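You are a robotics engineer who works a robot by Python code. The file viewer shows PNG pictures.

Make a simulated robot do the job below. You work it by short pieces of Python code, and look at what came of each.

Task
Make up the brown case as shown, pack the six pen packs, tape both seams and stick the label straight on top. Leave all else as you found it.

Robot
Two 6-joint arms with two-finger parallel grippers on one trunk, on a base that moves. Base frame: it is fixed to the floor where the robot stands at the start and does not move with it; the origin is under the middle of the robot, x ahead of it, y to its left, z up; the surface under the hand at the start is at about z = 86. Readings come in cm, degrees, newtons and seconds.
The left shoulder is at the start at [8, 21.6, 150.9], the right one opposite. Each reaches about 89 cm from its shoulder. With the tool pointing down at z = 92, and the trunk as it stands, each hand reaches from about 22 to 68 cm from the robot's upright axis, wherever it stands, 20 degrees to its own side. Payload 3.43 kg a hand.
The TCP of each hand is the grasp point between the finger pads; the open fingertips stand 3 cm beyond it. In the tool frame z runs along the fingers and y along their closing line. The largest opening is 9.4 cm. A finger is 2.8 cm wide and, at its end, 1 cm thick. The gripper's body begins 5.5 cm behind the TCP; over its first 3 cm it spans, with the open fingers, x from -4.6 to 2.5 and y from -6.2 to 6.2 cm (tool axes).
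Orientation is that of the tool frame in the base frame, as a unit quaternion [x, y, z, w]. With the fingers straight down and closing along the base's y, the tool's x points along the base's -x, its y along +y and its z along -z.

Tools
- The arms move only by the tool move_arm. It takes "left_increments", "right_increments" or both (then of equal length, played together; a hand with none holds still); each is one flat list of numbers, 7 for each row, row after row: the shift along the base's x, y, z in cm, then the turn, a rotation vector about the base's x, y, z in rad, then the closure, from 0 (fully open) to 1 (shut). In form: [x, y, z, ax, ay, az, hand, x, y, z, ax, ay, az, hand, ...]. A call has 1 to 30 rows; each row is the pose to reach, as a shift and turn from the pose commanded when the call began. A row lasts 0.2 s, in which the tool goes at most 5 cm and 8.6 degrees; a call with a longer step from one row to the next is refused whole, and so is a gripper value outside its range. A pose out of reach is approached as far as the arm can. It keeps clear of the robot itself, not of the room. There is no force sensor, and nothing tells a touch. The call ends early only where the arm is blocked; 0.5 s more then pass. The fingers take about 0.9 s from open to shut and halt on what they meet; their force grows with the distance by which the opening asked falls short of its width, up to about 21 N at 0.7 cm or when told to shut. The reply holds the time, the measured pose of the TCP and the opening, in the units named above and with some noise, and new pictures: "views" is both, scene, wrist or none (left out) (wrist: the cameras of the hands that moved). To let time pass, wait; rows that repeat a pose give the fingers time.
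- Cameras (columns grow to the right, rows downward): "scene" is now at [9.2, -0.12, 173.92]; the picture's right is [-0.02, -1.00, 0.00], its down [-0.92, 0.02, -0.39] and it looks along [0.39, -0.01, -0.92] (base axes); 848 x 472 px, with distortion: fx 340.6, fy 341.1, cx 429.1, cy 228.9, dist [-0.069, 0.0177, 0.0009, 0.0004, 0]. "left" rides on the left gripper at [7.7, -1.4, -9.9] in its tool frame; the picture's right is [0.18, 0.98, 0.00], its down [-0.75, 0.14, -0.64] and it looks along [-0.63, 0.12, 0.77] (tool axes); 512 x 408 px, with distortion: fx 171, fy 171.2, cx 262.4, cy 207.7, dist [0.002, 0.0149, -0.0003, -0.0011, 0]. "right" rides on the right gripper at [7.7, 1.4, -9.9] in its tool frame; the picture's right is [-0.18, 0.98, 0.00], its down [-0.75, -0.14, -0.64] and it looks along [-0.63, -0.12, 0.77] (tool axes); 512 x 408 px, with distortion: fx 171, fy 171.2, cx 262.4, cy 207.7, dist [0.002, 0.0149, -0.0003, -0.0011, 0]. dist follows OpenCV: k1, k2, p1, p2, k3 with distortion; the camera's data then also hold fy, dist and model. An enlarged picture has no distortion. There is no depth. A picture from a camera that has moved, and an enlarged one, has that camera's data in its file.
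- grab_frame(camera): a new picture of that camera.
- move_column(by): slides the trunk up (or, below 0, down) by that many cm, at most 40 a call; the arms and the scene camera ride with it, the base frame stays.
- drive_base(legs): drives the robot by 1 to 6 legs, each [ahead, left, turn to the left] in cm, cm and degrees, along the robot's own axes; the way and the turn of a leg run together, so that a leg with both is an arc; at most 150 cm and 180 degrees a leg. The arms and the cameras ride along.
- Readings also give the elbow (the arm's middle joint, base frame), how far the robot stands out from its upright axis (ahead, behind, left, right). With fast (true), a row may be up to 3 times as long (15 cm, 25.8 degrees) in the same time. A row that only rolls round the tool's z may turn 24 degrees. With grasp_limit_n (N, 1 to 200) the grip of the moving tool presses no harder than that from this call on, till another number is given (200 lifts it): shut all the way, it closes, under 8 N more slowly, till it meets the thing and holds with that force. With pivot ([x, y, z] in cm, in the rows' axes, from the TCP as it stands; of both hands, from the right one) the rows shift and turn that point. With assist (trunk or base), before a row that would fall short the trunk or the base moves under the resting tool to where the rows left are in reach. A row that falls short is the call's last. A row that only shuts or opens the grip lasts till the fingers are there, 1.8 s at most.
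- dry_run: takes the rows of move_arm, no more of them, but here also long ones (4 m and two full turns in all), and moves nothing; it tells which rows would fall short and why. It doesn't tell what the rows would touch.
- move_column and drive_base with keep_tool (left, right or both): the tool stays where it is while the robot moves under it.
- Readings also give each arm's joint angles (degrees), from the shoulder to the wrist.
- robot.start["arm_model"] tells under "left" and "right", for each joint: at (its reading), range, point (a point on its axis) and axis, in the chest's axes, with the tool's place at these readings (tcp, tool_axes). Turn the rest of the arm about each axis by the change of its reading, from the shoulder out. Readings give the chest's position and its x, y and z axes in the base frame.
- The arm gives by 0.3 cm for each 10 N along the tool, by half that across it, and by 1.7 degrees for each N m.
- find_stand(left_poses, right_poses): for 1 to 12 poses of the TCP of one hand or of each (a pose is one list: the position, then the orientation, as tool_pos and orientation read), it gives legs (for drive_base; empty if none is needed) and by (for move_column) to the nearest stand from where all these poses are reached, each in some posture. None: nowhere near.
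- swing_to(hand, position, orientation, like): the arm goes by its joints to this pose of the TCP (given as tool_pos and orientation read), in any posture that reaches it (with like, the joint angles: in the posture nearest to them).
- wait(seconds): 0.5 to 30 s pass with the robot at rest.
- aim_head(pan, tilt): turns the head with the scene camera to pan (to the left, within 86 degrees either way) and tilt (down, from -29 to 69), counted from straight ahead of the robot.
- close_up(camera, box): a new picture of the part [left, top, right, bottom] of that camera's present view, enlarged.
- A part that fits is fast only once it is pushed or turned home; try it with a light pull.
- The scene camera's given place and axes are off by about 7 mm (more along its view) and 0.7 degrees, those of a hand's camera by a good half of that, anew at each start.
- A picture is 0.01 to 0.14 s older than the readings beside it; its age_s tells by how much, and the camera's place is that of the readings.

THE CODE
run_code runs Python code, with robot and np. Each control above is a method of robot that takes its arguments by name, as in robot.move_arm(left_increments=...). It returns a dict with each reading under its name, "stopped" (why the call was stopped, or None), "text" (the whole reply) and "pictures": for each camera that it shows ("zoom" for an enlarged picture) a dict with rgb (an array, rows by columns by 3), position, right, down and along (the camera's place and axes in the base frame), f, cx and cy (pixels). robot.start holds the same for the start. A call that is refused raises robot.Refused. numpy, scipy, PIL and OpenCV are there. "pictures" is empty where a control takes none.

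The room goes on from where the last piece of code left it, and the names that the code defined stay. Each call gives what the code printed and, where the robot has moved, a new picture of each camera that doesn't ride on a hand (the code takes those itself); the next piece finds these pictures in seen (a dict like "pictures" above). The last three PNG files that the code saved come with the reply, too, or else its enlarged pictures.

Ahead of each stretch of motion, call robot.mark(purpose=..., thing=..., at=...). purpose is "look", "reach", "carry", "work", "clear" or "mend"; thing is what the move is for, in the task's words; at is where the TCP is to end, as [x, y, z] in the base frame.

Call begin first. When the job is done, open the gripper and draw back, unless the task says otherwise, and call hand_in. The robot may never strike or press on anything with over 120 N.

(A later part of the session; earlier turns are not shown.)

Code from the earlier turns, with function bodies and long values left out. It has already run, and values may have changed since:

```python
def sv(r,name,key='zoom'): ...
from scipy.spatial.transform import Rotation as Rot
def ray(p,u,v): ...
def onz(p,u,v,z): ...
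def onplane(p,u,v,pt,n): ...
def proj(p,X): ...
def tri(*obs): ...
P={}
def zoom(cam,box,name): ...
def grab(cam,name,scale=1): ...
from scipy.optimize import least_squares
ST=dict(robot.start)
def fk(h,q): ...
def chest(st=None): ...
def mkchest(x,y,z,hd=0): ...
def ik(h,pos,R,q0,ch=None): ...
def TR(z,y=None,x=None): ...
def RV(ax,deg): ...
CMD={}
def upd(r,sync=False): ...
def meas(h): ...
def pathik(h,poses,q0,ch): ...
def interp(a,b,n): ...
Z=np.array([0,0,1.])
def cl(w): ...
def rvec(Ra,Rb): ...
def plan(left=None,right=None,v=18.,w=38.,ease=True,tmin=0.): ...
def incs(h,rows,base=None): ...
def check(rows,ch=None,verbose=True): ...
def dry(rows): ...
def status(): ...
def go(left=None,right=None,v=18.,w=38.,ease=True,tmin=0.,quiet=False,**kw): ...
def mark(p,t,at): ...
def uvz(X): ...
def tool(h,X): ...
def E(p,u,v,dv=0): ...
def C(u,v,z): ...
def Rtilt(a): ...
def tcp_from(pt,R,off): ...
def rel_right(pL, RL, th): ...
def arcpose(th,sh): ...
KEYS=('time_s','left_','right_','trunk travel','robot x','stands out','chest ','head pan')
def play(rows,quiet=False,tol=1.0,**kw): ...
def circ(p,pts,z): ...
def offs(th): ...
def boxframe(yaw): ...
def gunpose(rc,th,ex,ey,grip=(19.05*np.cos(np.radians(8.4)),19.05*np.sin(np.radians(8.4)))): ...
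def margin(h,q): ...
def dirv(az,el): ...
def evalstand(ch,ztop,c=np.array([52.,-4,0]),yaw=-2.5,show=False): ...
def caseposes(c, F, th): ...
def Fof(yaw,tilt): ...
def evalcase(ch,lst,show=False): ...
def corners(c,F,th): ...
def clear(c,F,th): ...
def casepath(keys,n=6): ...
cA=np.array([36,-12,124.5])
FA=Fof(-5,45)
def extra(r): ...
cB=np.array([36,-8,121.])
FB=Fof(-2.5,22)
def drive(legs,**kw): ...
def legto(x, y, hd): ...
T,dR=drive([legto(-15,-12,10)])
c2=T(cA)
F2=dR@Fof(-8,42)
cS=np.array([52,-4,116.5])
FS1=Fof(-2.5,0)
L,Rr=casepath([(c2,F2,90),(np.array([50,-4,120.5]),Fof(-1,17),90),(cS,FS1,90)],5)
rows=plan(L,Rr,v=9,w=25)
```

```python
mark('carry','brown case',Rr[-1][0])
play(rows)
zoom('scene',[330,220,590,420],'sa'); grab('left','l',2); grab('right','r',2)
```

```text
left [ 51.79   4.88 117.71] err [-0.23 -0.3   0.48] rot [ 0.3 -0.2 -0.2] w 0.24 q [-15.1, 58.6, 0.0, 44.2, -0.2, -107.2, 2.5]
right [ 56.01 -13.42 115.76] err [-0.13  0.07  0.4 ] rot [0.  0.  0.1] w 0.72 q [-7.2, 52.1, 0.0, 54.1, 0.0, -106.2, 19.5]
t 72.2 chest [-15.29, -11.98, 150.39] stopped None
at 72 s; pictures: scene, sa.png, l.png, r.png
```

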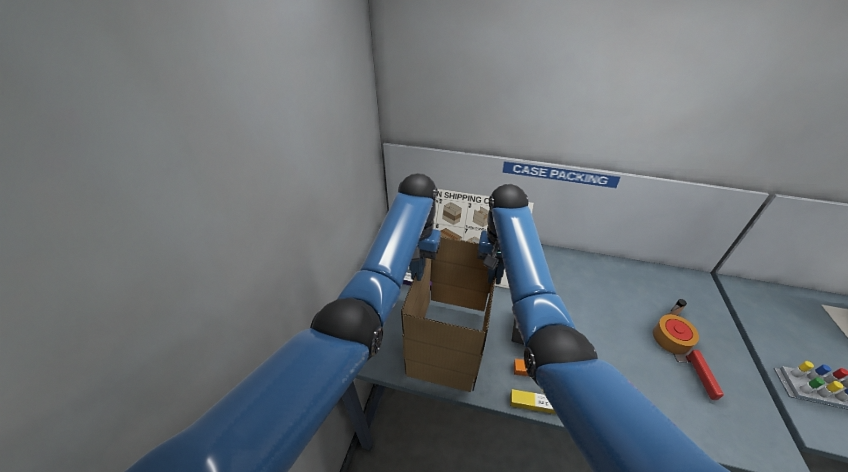

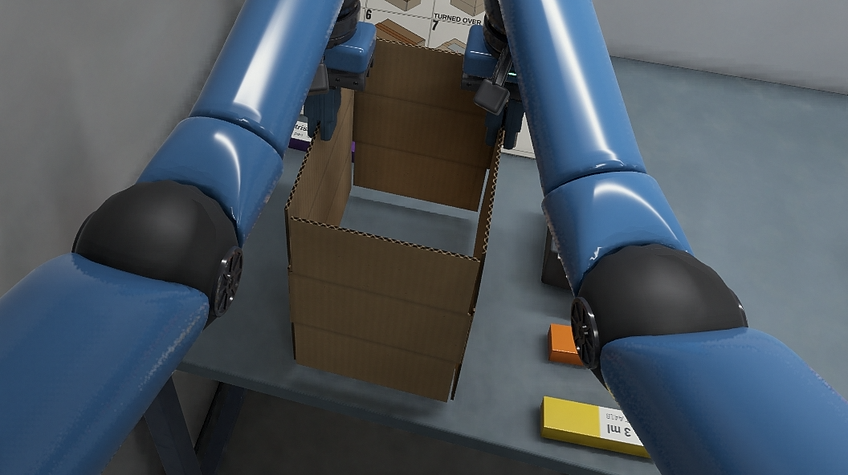

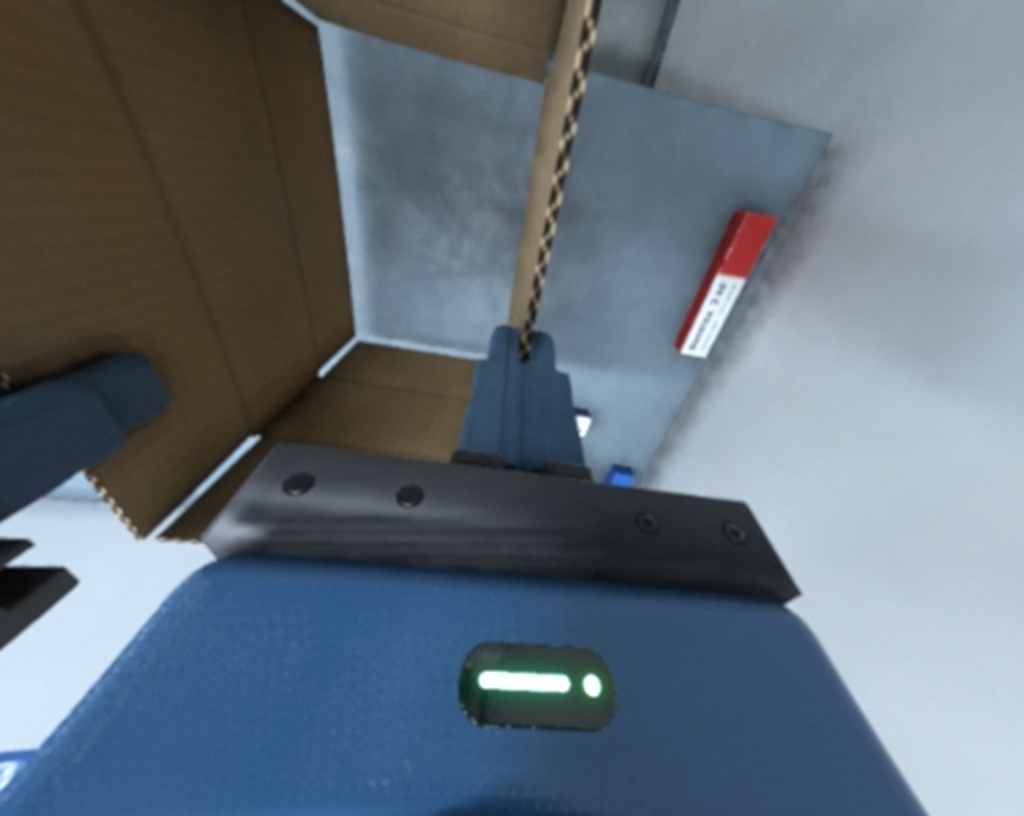

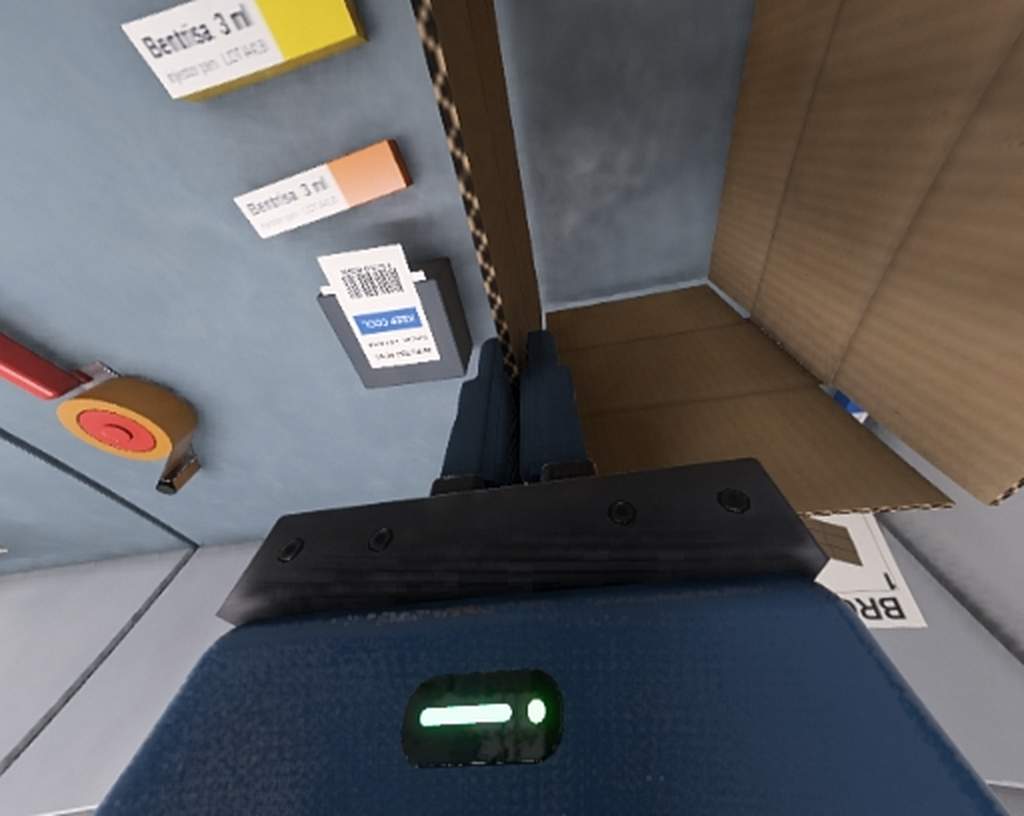

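```python
DIM=dict(a=26.2,b=18.2,hw=10.,fM=9.0,fm=8.6,sl=0.4)
def boxpts(x,D=DIM):
    # x: centre(3), rotvec(3), shear deg ; names: end(N/F) side(L/R) level(t/b) kind(w wall, M major tip, m minor tip)
    c=x[:3]; R=Rot.from_rotvec(x[3:6]).as_matrix(); sh=np.radians(x[6])
    ea=np.array([1.,0,0]); eb=np.array([np.sin(sh),np.cos(sh),0]); o={}
    for e,se in(('N',-1),('F',1)):
        for s,ss in(('L',1),('R',-1)):
            k=ea*se*D['a']/2+eb*ss*D['b']/2
            for l,sl in(('t',1),('b',-1)):
                o[e+s+l+'w']=k+Z*sl*D['hw']/2
                o[e+s+l+'M']=k-ea*se*D['sl']+Z*sl*(D['hw']/2+D['fM'])
                o[e+s+l+'m']=k-eb*ss*D['sl']+Z*sl*(D['hw']/2+D['fm'])
    return {k:c+R@v for k,v in o.items()}
def fitbox(obs,x0,free=(),fix=None):
    def un(z):
        D=dict(DIM); D.update({k:z[7+i] for i,k in enumerate(free)}); return z[:7],D
    def f(z):
        x,D=un(z); B=boxpts(x,D); r=[]
        for p,n,u,v in obs:
            o,d=ray(p,u,v); e=B[n]-o; r+=list(e-d*(e@d))
        if fix: r+=[20*(x[i]-val) for i,val in fix.items()]
        return np.array(r)
    s=least_squares(f,np.r_[x0,[DIM[k] for k in free]],loss='soft_l1',f_scale=.4); x,D=un(s.x)
    print('c',x[:3],'rot',np.degrees(x[3:6]),'shear',round(x[6],1),{k:round(D[k],2) for k in free},'res',np.linalg.norm(s.fun[:3*len(obs)].reshape(-1,3),axis=1).round(1))
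    return x,D
sa,ll,rr=P['sa'],P['l'],P['r']
obs=[(sa,n,u,v) for n,u,v in [('NLtm',292,218),('NRtm',478,259),('NLtM',286,207),('NRtM',486,255),('NLbm',297,362),('NRbm',448,402),('FLbm',354,185),('FRbm',480,211),('NLtw',290,269),('NRtw',471,314),('NLbw',293,324),('NRbw',459,364)]]
obs+=[(ll,n,u/2,v/2) for n,u,v in [('FRbm',358,342),('FRbM',355,335),('NRbM',319,25),('NLbm',545,80),('FRbw',320,377),('FRtw',260,437),('FRtM',143,537)]]
obs+=[(rr,n,u/2,v/2) for n,u,v in [('FLbm',708,284),('FLbw',750,317),('FLtw',822,385),('FLtm',952,505),('FLtM',992,503)]]
x,D=fitbox(obs,np.array([52,-4,103,0,0,0,0.]),free=('a','b','hw','fM','fm'))
B=boxpts(x,D); print({k:B[k].round(1) for k in B if k.endswith('bM')})
```

```text
c [ 51.62  -4.1  102.3 ] rot [ 1.15  0.13 -2.48] shear -0.5 {'a': np.float64(26.35), 'b': np.float64(18.33), 'hw': np.float64(9.94), 'fM': np.float64(9.33), 'fm': np.float64(8.81)} res [0.2 0.1 0.3 0.1 0.  0.1 0.1 0.3 0.2 0.1 0.3 0.1 0.2 0.1 0.2 0.1 0.2 0.2 0.3 0.2 0.2 0.1 0.2 0.3]
{'NLbM': array([39.1,  5.9, 88.2]), 'NRbM': array([ 38.5, -12.4,  87.9]), 'FLbM': array([64.7,  4.8, 88.2]), 'FRbM': array([ 64. , -13.5,  87.8])}
at 72 s; pictures: none, as the robot has not moved
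```

```python
DIM.update(a=26.3,b=18.3,hw=10.,fM=9.2,fm=8.8)
mark('carry','brown case',CMD['right'][0]-Z*1.8)
go(left=[(CMD['left'][0]-Z*1.95,None,0)],right=[(CMD['right'][0]-Z*1.7,None,0)],v=4,quiet=True)
mark('clear','brown case',CMD['right'][0])
go(right=[(None,None,5.0)],tmin=0.8)
zoom('scene',[330,220,590,420],'sa'); grab('left','l',2); grab('right','r',2)
```

```text
left [ 51.9    5.05 115.66] err [-0.12 -0.13  0.38] rot [ 0.1  0.2 -0.1] w 0.24 q [-15.0, 58.8, 0.0, 40.4, 0.0, -104.0, 2.4]
right [ 55.97 -13.52 114.02] err [-0.17 -0.03  0.36] rot [0.1 0.2 0.1] w 5.03 q [-7.2, 51.4, 0.0, 52.5, 0.1, -104.0, 19.6]
t 75.7 chest [-15.3, -11.98, 150.39] stopped None
at 76 s; pictures: scene, sa.png, l.png, r.png
```

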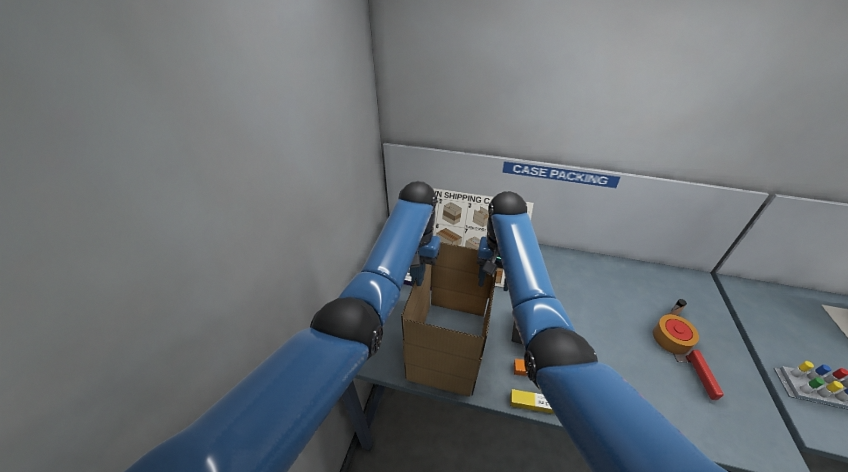

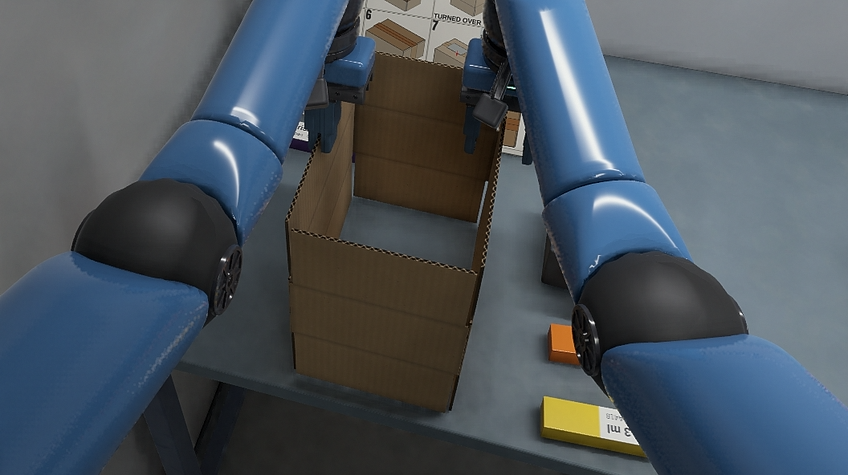

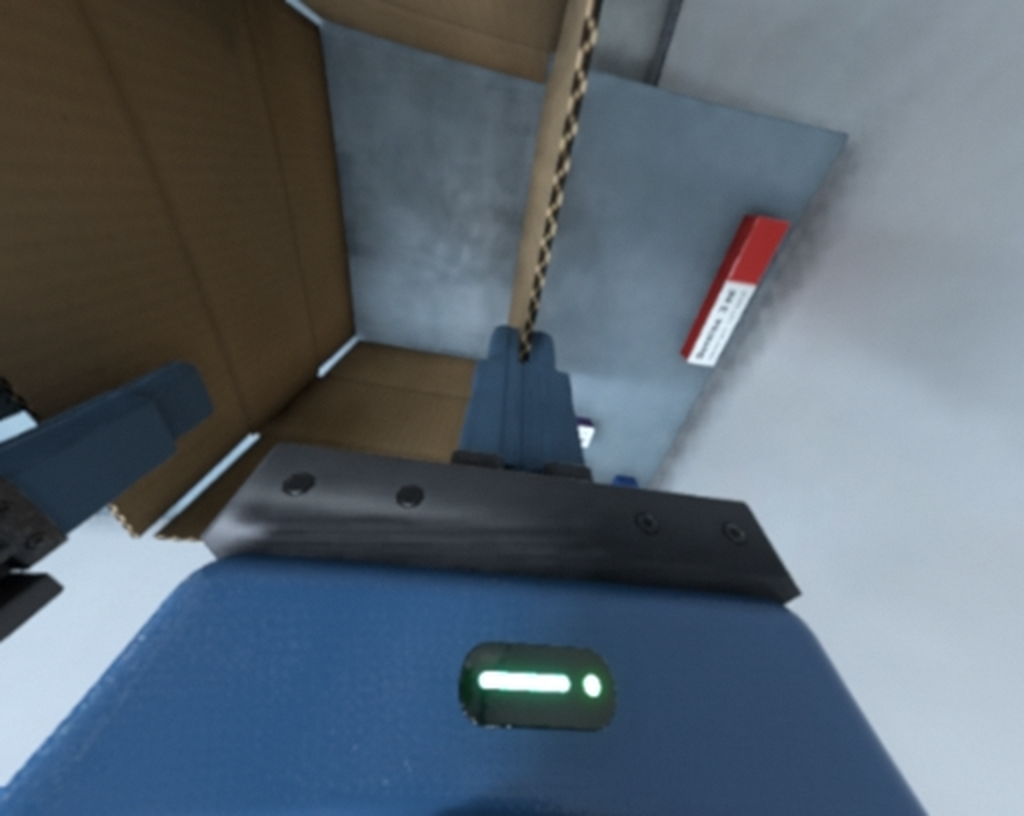

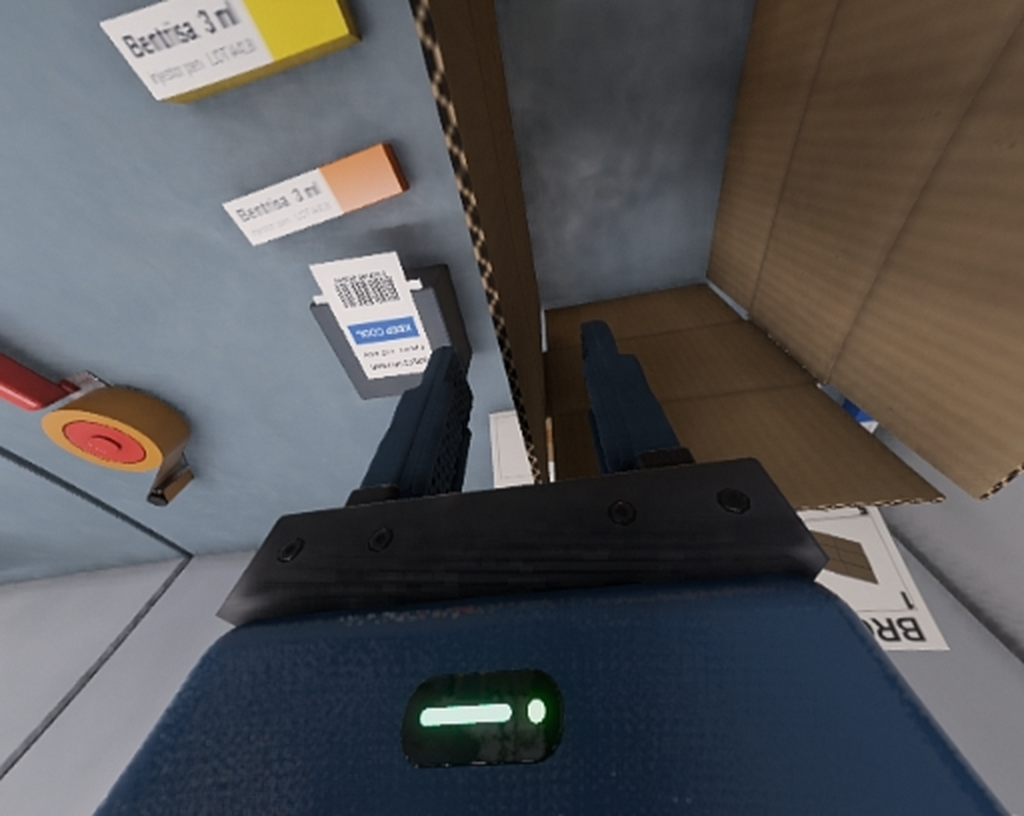

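```python
for h in CMD: CMD[h]=(meas(h)[0],CMD[h][1])
BOX=dict(c=np.array([51.65,-4.1,0]),yaw=-2.5,zh=105.25)
def Raz(az,el): 
    z=dirv(az,el); return TR(z,y=RV(Z,az)@np.array([0,1.,0]))
def support(R,n,w=0.):
    # point of the closed fingertip (tool frame) that touches a plane whose normal n points at the finger
    m=R.T@(-n); s=np.tanh(m[:2]/0.12)
    return np.array([1.05*s[0],(0.7+w/2)*s[1],2.6])+0.35*m
def flap_pose(side,phi,R,d=6.5,lat=0.,gap=0.,B=None):
    B=B or BOX; ex,ey=boxframe(B['yaw'])
    out,half,al={'F':(ex,DIM['a']/2,ey),'N':(-ex,DIM['a']/2,ey),'L':(ey,DIM['b']/2,ex),'R':(-ey,DIM['b']/2,ex)}[side]
    H=B['c']+out*half+Z*B['zh']+al*lat; f=np.radians(phi)
    dr=Z*np.cos(f)-out*np.sin(f); n=out*np.cos(f)+Z*np.sin(f)
    return H+dr*d+n*(0.2+gap)-R@support(R,n)
def RN(phi): return Raz(-25,np.interp(phi,[0,90,140],[50,60,70]))
def RF(phi): return Raz(33,np.interp(phi,[0,90,140],[82,82,82]))
def showik(h,lst,ch,q0=None):
    q=q0 if q0 is not None else ST[h+'_joint angles']; m=99
    for p,R in lst:
        q,e=ik(h,p,R,q,ch); m=min(m,margin(h,q)-20*e)
    return round(float(m),1)
res=[]
for hd in (5,10,15):
  for bx in (-6,-3,0,3):
    for by in (-10,-14,-18,-22):
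        ch=mkchest(bx,by,150.4,hd)
        a=showik('left',[(flap_pose('N',f,RN(f),gap=g),RN(f)) for f,g in((0,2.5),(45,0),(90,0),(140,0))],ch)
        b=showik('right',[(flap_pose('F',0,RF(0),gap=2,d=11),RF(0))]+[(flap_pose('F',f,RF(f),gap=g),RF(f)) for f,g in((0,2),(45,0),(90,0),(140,0))],ch)
        res.append((min(a,b),a,b,hd,bx,by))
res.sort(reverse=True); print(res[:12])
```

```text
[(12.9, 12.9, 13.3, 15, -6, -14), (11.9, 11.9, 13.7, 10, -6, -10), (11.9, 11.9, 13.2, 15, -6, -18), (10.6, 14.8, 10.6, 15, -6, -10), (9.9, 10.0, 9.9, 10, -6, -14), (8.7, 8.7, 9.4, 15, -3, -14), (8.0, 8.0, 9.6, 10, -3, -10), (7.7, 7.7, 12.3, 15, -3, -18), (7.6, 7.6, 16.1, 15, -3, -22), (7.0, 10.7, 7.0, 15, -3, -10), (6.0, 6.0, 12.3, 10, -3, -14), (5.5, 5.5, 12.5, 5, -3, -10)]
at 76 s; pictures: none, as the robot has not moved
```

```python
def pre(p,R,ch_new):
    # pose now that becomes p,R once the base stands at ch_new
    c0,R0=chest(); c1,R1_=ch_new; dR=R0@R1_.T; return c0+dR@(np.array(p)-c1),dR@R
def yawonly(ch): c,R=ch; return c,RV(Z,np.degrees(np.arctan2(R[1,0],R[0,0])))
def pre(p,R,ch_new):
    c0,R0=yawonly(chest()); c1,R1_=ch_new; dR=R0@R1_.T; return c0+dR@(np.array(p)-c1),dR@R
chF=mkchest(-5.5,-13,ST['chest position'][2],12)
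pl,Rl=pre(flap_pose('N',0,RN(0),gap=2.5),RN(0),chF)
pr,Rr_=pre(flap_pose('F',0,RF(0),gap=1.5,d=11.3),RF(0),chF)
print(pl,pr)
l0_=CMD['left'][0]; r0_=CMD['right'][0]
L=[(l0_,None,3.0,0.6),(l0_+[-1,0,4.6],Raz(-5,80),3.0),(np.array([34,-1,121.]),Raz(-20,56),0),(pl,Rl,0)]
Rr=[(r0_+[0,0,3],None,5.0),(r0_+[0.5,0.5,6.3],Raz(5,83),5.0),(pr,Rr_,0),None]
rows=plan(L,Rr,v=16,w=35); check(rows); dry(rows)
```

```text
[ 23.46  -3.34 113.07] [ 58.22  -6.58 119.27]
left rows 17 err 0.0 maxstep 17.9 
  min [ -29.  -12.    0.   39.   -0. -111.   -7.] max [-15.  59.   0. 136.   5. -84.   3.] end [-29. -12.   0. 136.   5. -84.  -7.]
right rows 17 err 0.0 maxstep 4.8 
  min [ -12.   51.    0.   49.   -2. -109.   -9.] max [ -7.  58.   0.  64.   1. -99.  20.] end [-12.  58.   0.  49.   1. -99.  -9.]
every row is in reach
at 76 s; pictures: scene
```

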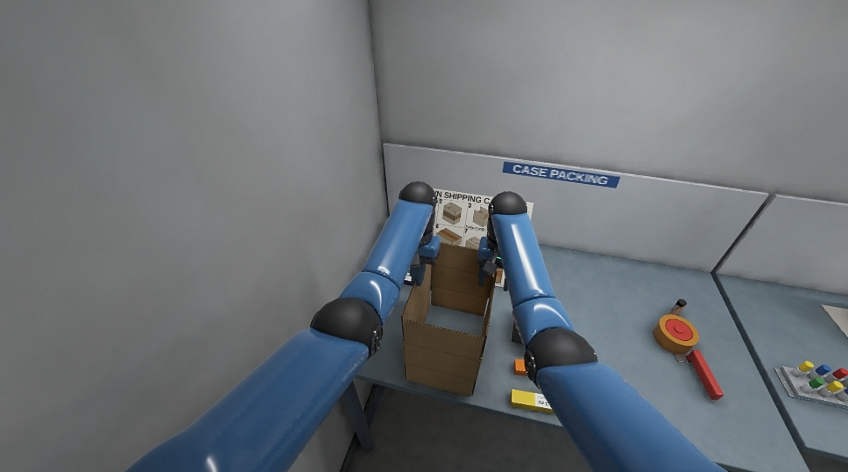

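```python
mark('reach','short flaps of the case',flap_pose('N',0,RN(0),gap=2.5))
play(rows,quiet=True)
upd(robot.aim_head(pan=-2,tilt=52))
drive([legto(-5.5,-13,12)])
zoom('scene',[300,130,580,350],'sa'); grab('left','l',2); grab('right','r',2)
```

```text
left [ 33.04  -2.91 113.19] err [-0.01  0.13  0.17] rot [ 0.4 -0.   0.2] w 0.0 q [-29.4, -12.6, 0.0, 136.7, 4.5, -84.4, -6.5]
right [ 67.95  -4.8  119.46] err [0.03 0.21 0.28] rot [-0.1 -0.2  0. ] w 0.02 q [-12.1, 57.2, 0.0, 50.1, 1.2, -99.1, -8.7]
t 82.8 chest [-5.27, -13.07, 150.44] stopped None
[-5.2, -13.13, 12.2]
at 83 s; pictures: scene, sa.png, l.png, r.png
```

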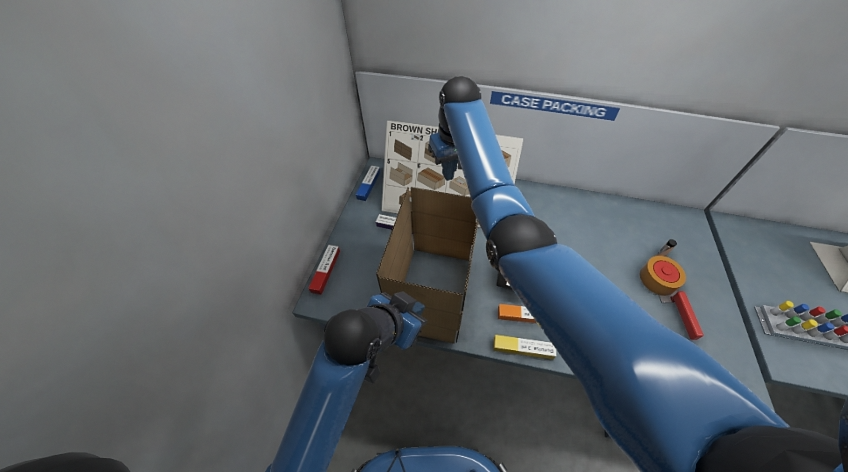

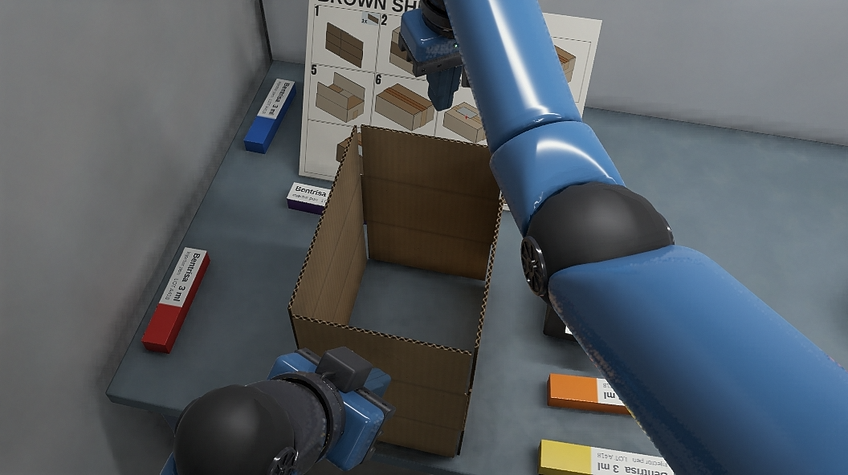

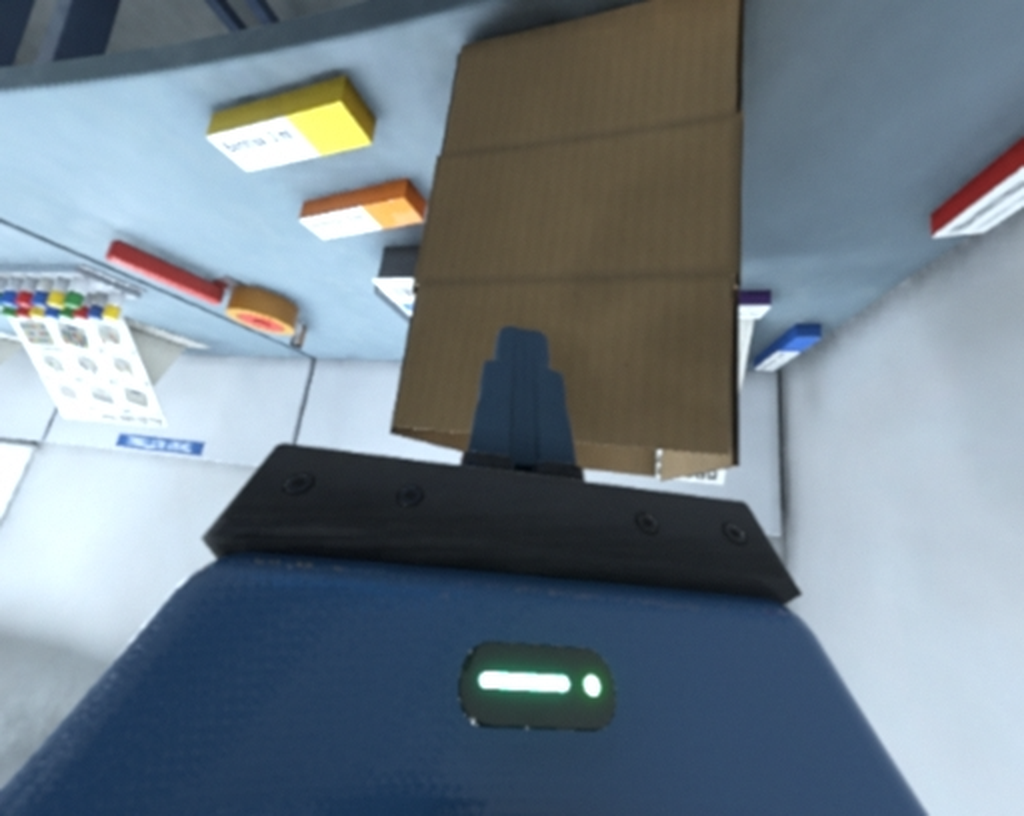

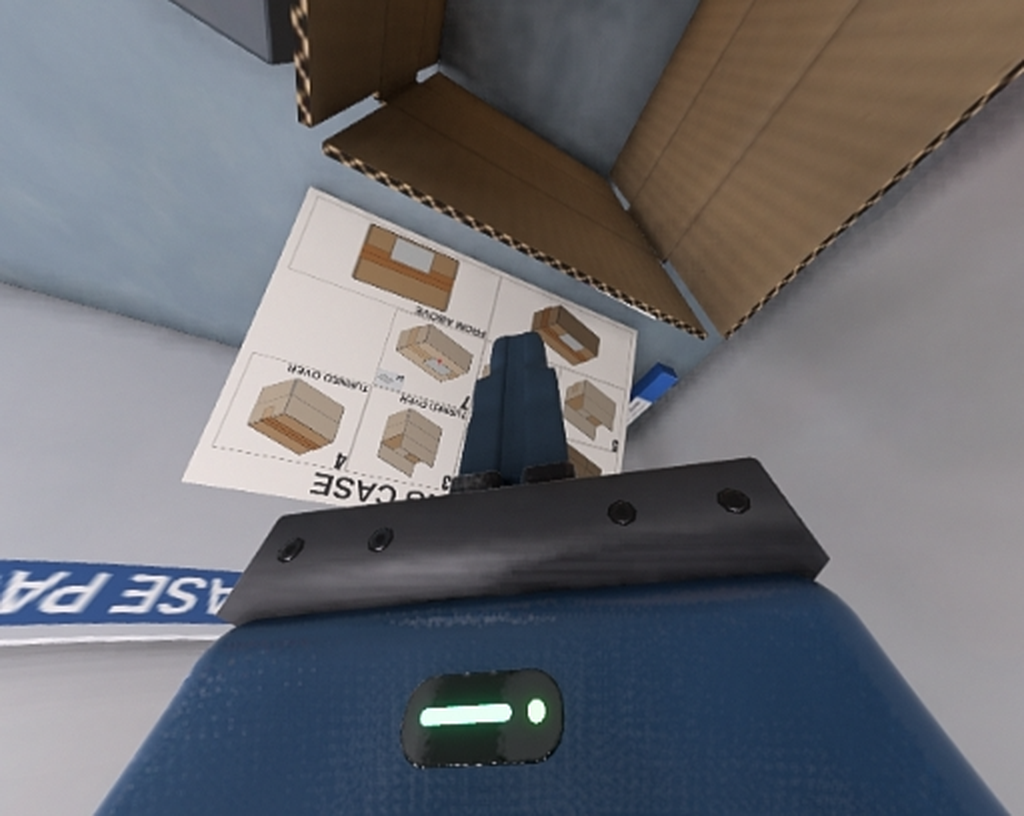

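```python
sa,ll,rr=P['sa'],P['l'],P['r']
obs=[(sa,n,u,v) for n,u,v in [('NLtm',293,316),('NRtm',473,353),('NLtM',290,308),('NRtM',476,347),('NRbm',459,456),('FLbm',369,259),('FLtm',362,126),('FLtM',355,128),('FLtw',361,174),('FLbw',365,223),('NRtw',471,393)]]
obs+=[(ll,n,u/2,v/2) for n,u,v in [('NRtm',392,433),('NLtm',735,465),('NRtw',416,286),('NLtw',739,283),('NRbw',440,156),('NLbw',741,114),('NRbm',462,47)]]
obs+=[(rr,n,u/2,v/2) for n,u,v in [('FRtm',325,148),('FRtM',306,124),('FLtm',706,337),('FLtM',725,337),('FRtw',379,96),('FLtw',664,262),('FLbw',627,210),('FRbw',418,81),('FLbm',610,177)]]
x,D=fitbox(obs,np.array([52,-4,100.3,0,0,0,0.]))
print(onz(sa,109,397,86.05),onz(sa,440,470,86.05))
```

```text
c [ 51.48  -4.06 100.13] rot [-0.14  0.22 -2.15] shear 1.1 {} res [0.2 0.2 0.1 0.1 0.5 0.1 0.2 0.3 0.1 0.2 0.2 0.3 0.4 0.3 0.1 0.1 0.1 0.1 0.1 0.1 0.2 0.  0.  0.1 0.2 0.2 0.3]
[37.77 33.25 86.05] [ 35.9  -10.73  86.05]
at 83 s; pictures: none, as the robot has not moved
```

```python
BOX.update(c=np.array([51.5,-4.06,0]),yaw=-2.6,zh=105.15)
for h in CMD: CMD[h]=(meas(h)[0],CMD[h][1])
phis=[0,12,25,38,51,64,77,90,101,112]
L=[(flap_pose('N',0,RN(0),gap=1.2),RN(0),0)]+[(flap_pose('N',f,RN(f)),RN(f),0) for f in phis]
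Rr=[(flap_pose('F',0,RF(0),gap=1.2),RF(0),0)]+[(flap_pose('F',f,RF(f),gap=0.3 if f==0 else 0),RF(f),0) for f in phis]
rows=plan(L,Rr,v=5,w=25); check(rows); dry(rows)
mark('work','short flaps of the case',Rr[-1][0])
play(rows)
zoom('scene',[300,130,580,350],'sa'); grab('left','l',2); grab('right','r',2)
```

```text
left rows 24 err 0.0 maxstep 2.2 
  min [-29. -12.   0. 105.   5. -89. -11.] max [-25.   9.   0. 136.   6. -84.  -7.] end [-25.   9.   0. 105.   5. -88. -11.]
right rows 24 err 0.0 maxstep 3.9 
  min [ -17.   33.    0.   47.    1. -102.   -9.] max [-12.  58.   0.  71.   1. -93.  -4.] end [-17.  33.   0.  71.   1. -96.  -4.]
every row is in reach
left [ 44.63  -3.2  106.13] err [-0.05 -0.06  0.11] rot [ 0.1 -0.1 -0.2] w 0.0 q [-25.3, 8.8, 0.0, 105.3, 5.0, -88.8, -11.0]
right [ 56.65  -4.43 105.97] err [-0.32  0.09  0.3 ] rot [ 0.1 -0.7  0.2] w 0.02 q [-17.2, 32.2, 0.0, 72.5, 0.3, -96.0, -3.9]
t 88.0 chest [-5.35, -13.13, 150.48] stopped None
at 88 s; pictures: scene, sa.png, l.png, r.png
```

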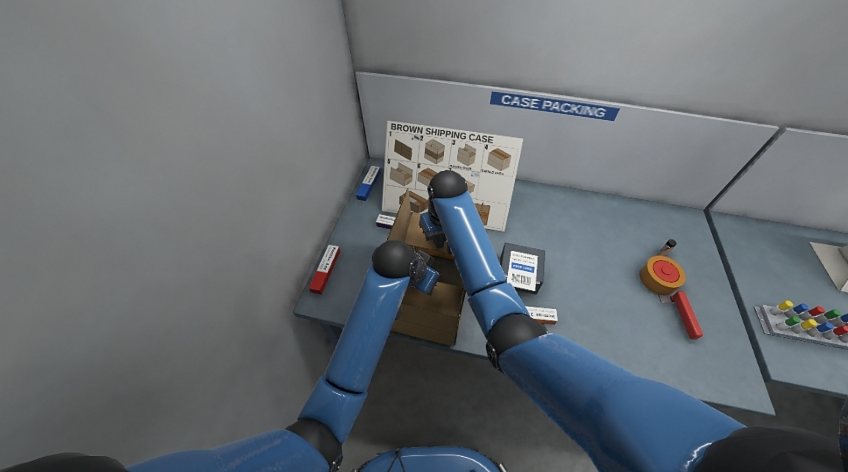

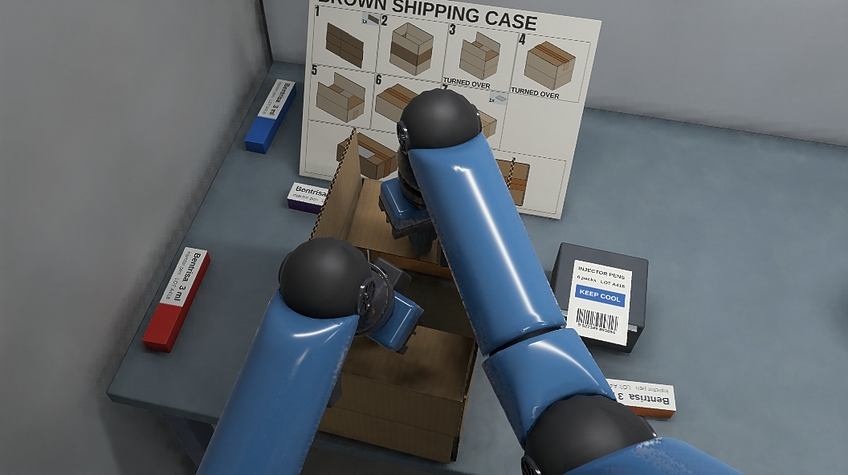

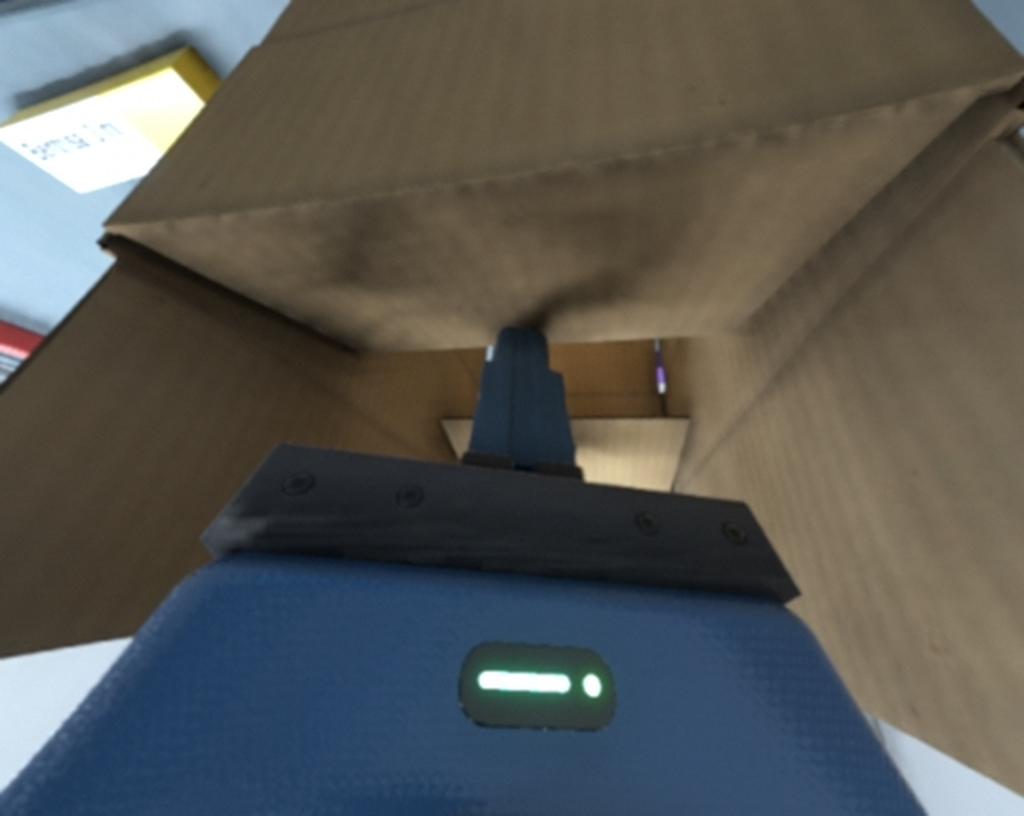

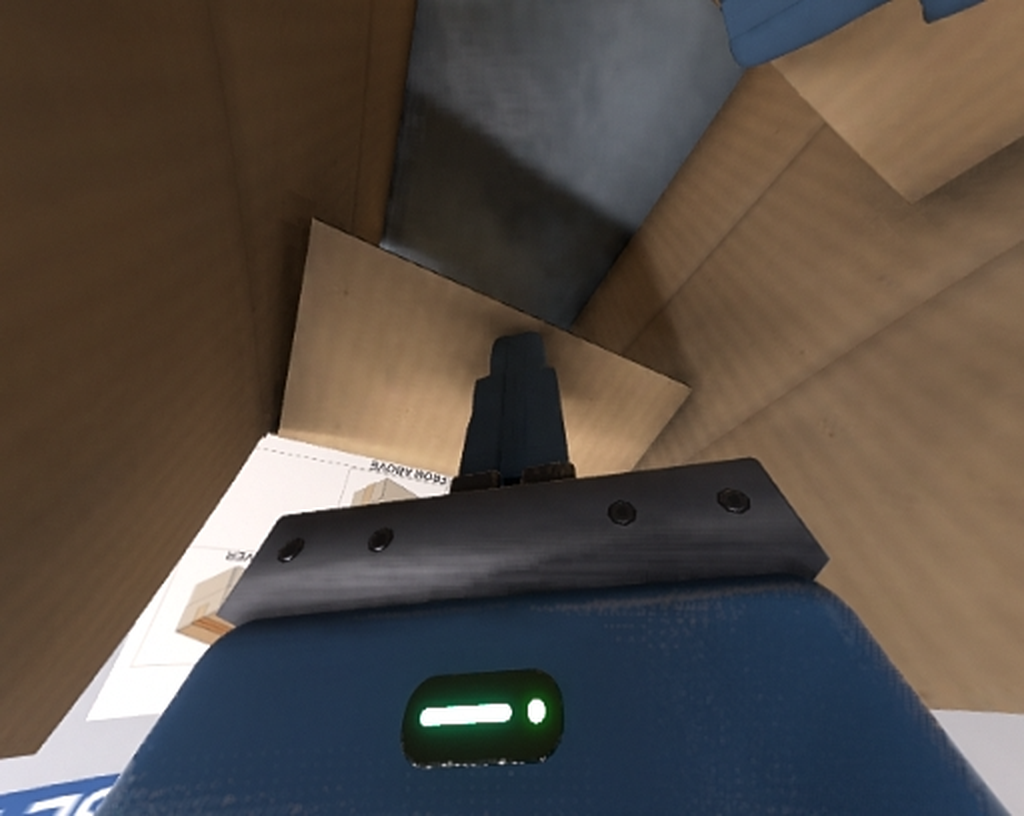

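```python
rA,lA=P['r'],P['l']
print('far flap corners',tri((rA,313/2,217/2),(lA,441/2,419/2)),tri((rA,693/2,388/2),(lA,690/2,418/2)))
Rr=[(flap_pose('F',f,RF(f)),RF(f),0) for f in (100,88,76,64)]
mark('work','short flaps of the case',Rr[-1][0])
go(right=Rr,v=7)
grab('left','l',2); grab('right','r',2)
```

```text
far flap corners (array([ 54.73, -12.97, 101.86]), [0.01, 0.01]) (array([ 55.95,   4.54, 102.12]), [0.07, 0.07])
left [ 44.57  -3.24 106.2 ] err [-0.11 -0.1   0.18] rot [ 0.2 -0.2 -0.2] w 0.0 q [-25.4, 8.7, 0.0, 105.2, 4.9, -88.7, -11.0]
right [ 59.69  -4.71 111.26] err [-0.29 -0.11  0.05] rot [ 0.1 -0.3  0.2] w 0.02 q [-15.6, 38.8, 0.0, 70.5, 0.7, -101.0, -5.3]
t 90.4 chest [-5.31, -13.13, 150.49] stopped None
at 90 s; pictures: scene, l.png, r.png
```

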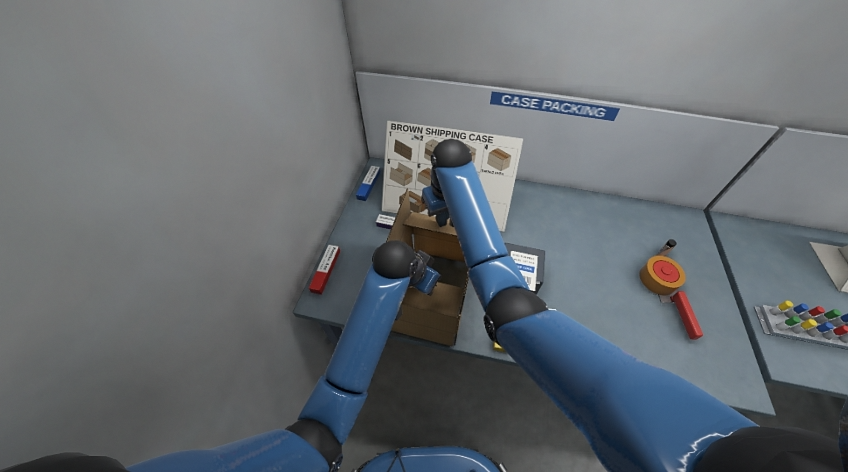

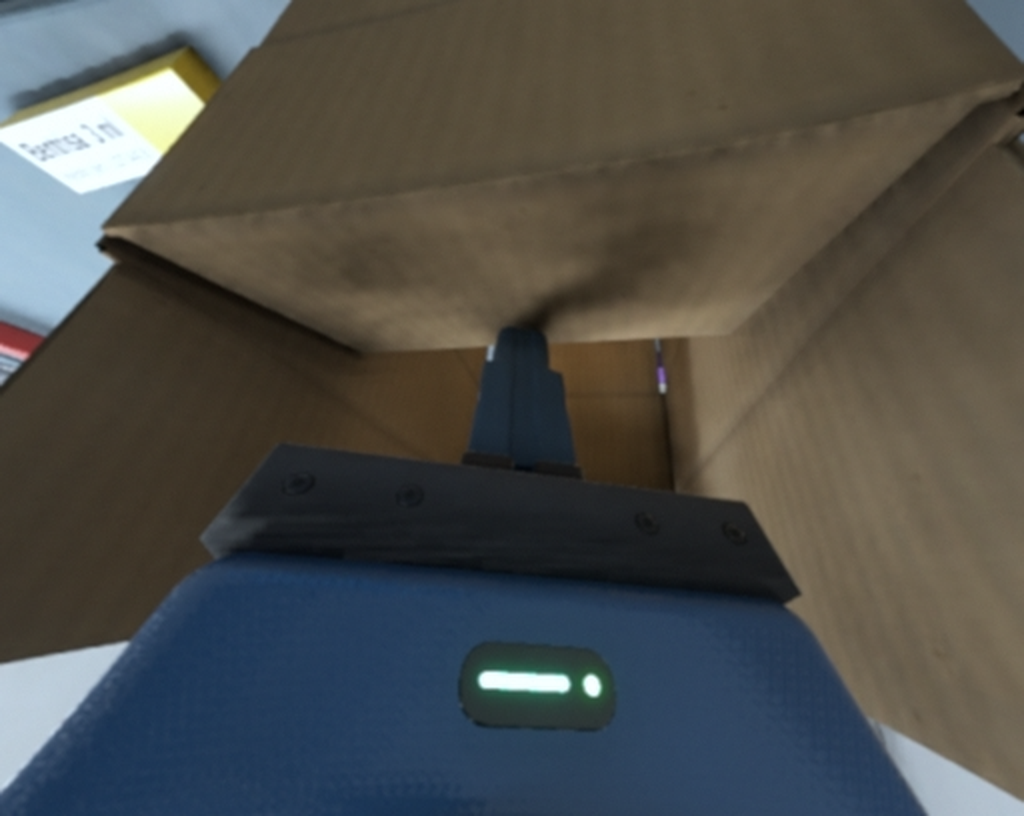

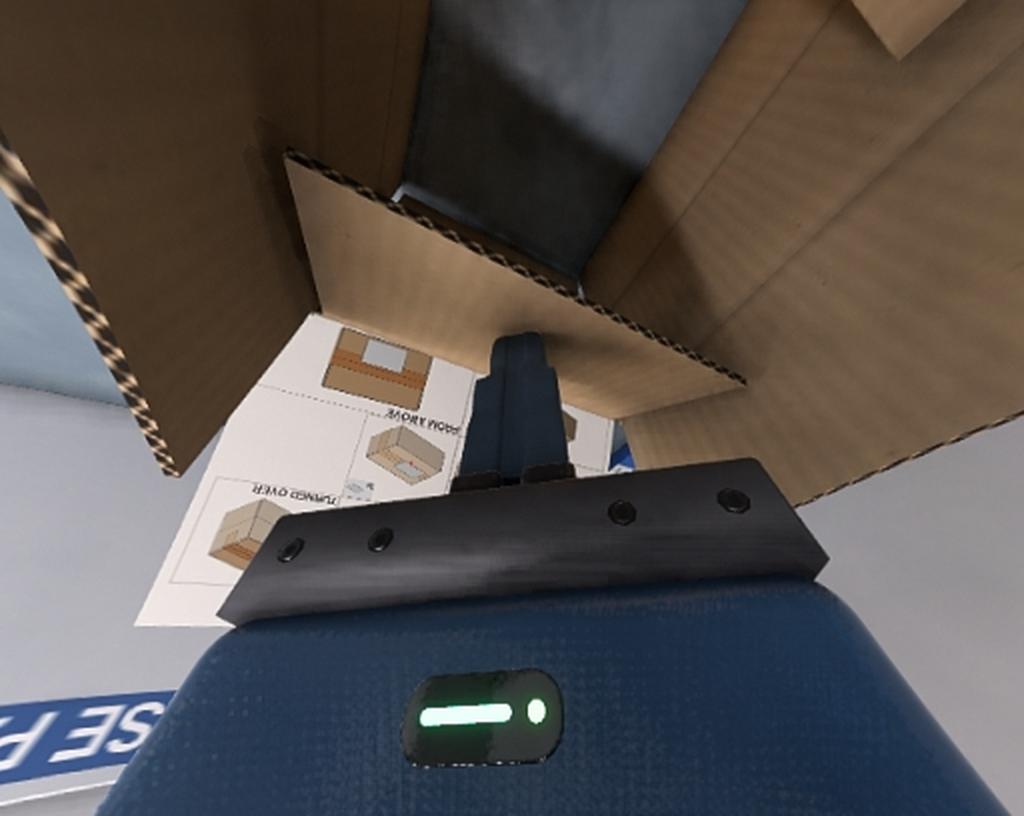

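```python
def flapang(side,X,B=None):
    B=B or BOX; ex,ey=boxframe(B['yaw'])
    out,half={'F':(ex,DIM['a']/2),'N':(-ex,DIM['a']/2),'L':(ey,DIM['b']/2),'R':(-ey,DIM['b']/2)}[side]
    d=X-(B['c']+out*half+Z*B['zh']); return round(float(np.degrees(np.arctan2(-d@out,d[2]))),1),round(float(np.hypot(d@out,d[2])),2)
ex,ey=boxframe(BOX['yaw'])
rr=P['r']
for p,uv,s in((rr,(286/2,155/2),-1),(rr,(745/2,386/2),1),(rA,(313/2,217/2),-1),(rA,(693/2,388/2),1)):
    X=onplane(p,*uv,BOX['c']+ey*s*8.75,ey); print(X,flapang('F',X))
for p,uv,s in((rr,(321/2,314/2),-1),(rr,(614/2,419/2),1)):
    X=onplane(p,*uv,BOX['c']+ey*s*8.75,ey); print('hinge',X,(X-BOX['c'])@ex)
X=onplane(rr,900/2,58/2,BOX['c']+ey*8.75,ey); print(X,flapang('N',X))
```

```text
[ 55.82 -13.02 108.49] (68.4, 9.07)
[ 56.84   4.46 109.69] (61.0, 9.38)
[ 54.75 -12.97 101.83] (109.3, 10.07)
[ 55.92   4.5  102.26] (107.6, 9.57)
hinge [ 63.05 -13.34 105.52] 11.957193291384506
hinge [ 64.6    4.1  105.29] 12.715978341010615
[ 47.06   4.9  102.38] (108.4, 8.76)
at 90 s; pictures: none, as the robot has not moved
```

```python
BF=dict(BOX); BF['c']=BOX['c']-ex*0.55
Rr=[(flap_pose('F',f,RF(f),B=BF),RF(f),0) for f in (78,92,106,120,134)]
mark('work','short flaps of the case',Rr[-1][0])
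go(right=Rr,v=7)
grab('left','l',2); grab('right','r',2)
```

```text
left [ 44.52  -3.23 106.16] err [-0.16 -0.09  0.14] rot [ 0.2 -0.2 -0.2] w 0.0 q [-25.4, 8.7, 0.0, 105.2, 4.9, -88.7, -11.0]
right [ 57.09  -4.67 103.74] err [-0.39 -0.09  0.28] rot [ 0.1 -0.6  0.3] w 0.02 q [-16.9, 32.5, 0.0, 67.9, 0.5, -91.9, -4.3]
t 92.5 chest [-5.34, -13.14, 150.48] stopped None
at 93 s; pictures: scene, l.png, r.png
```

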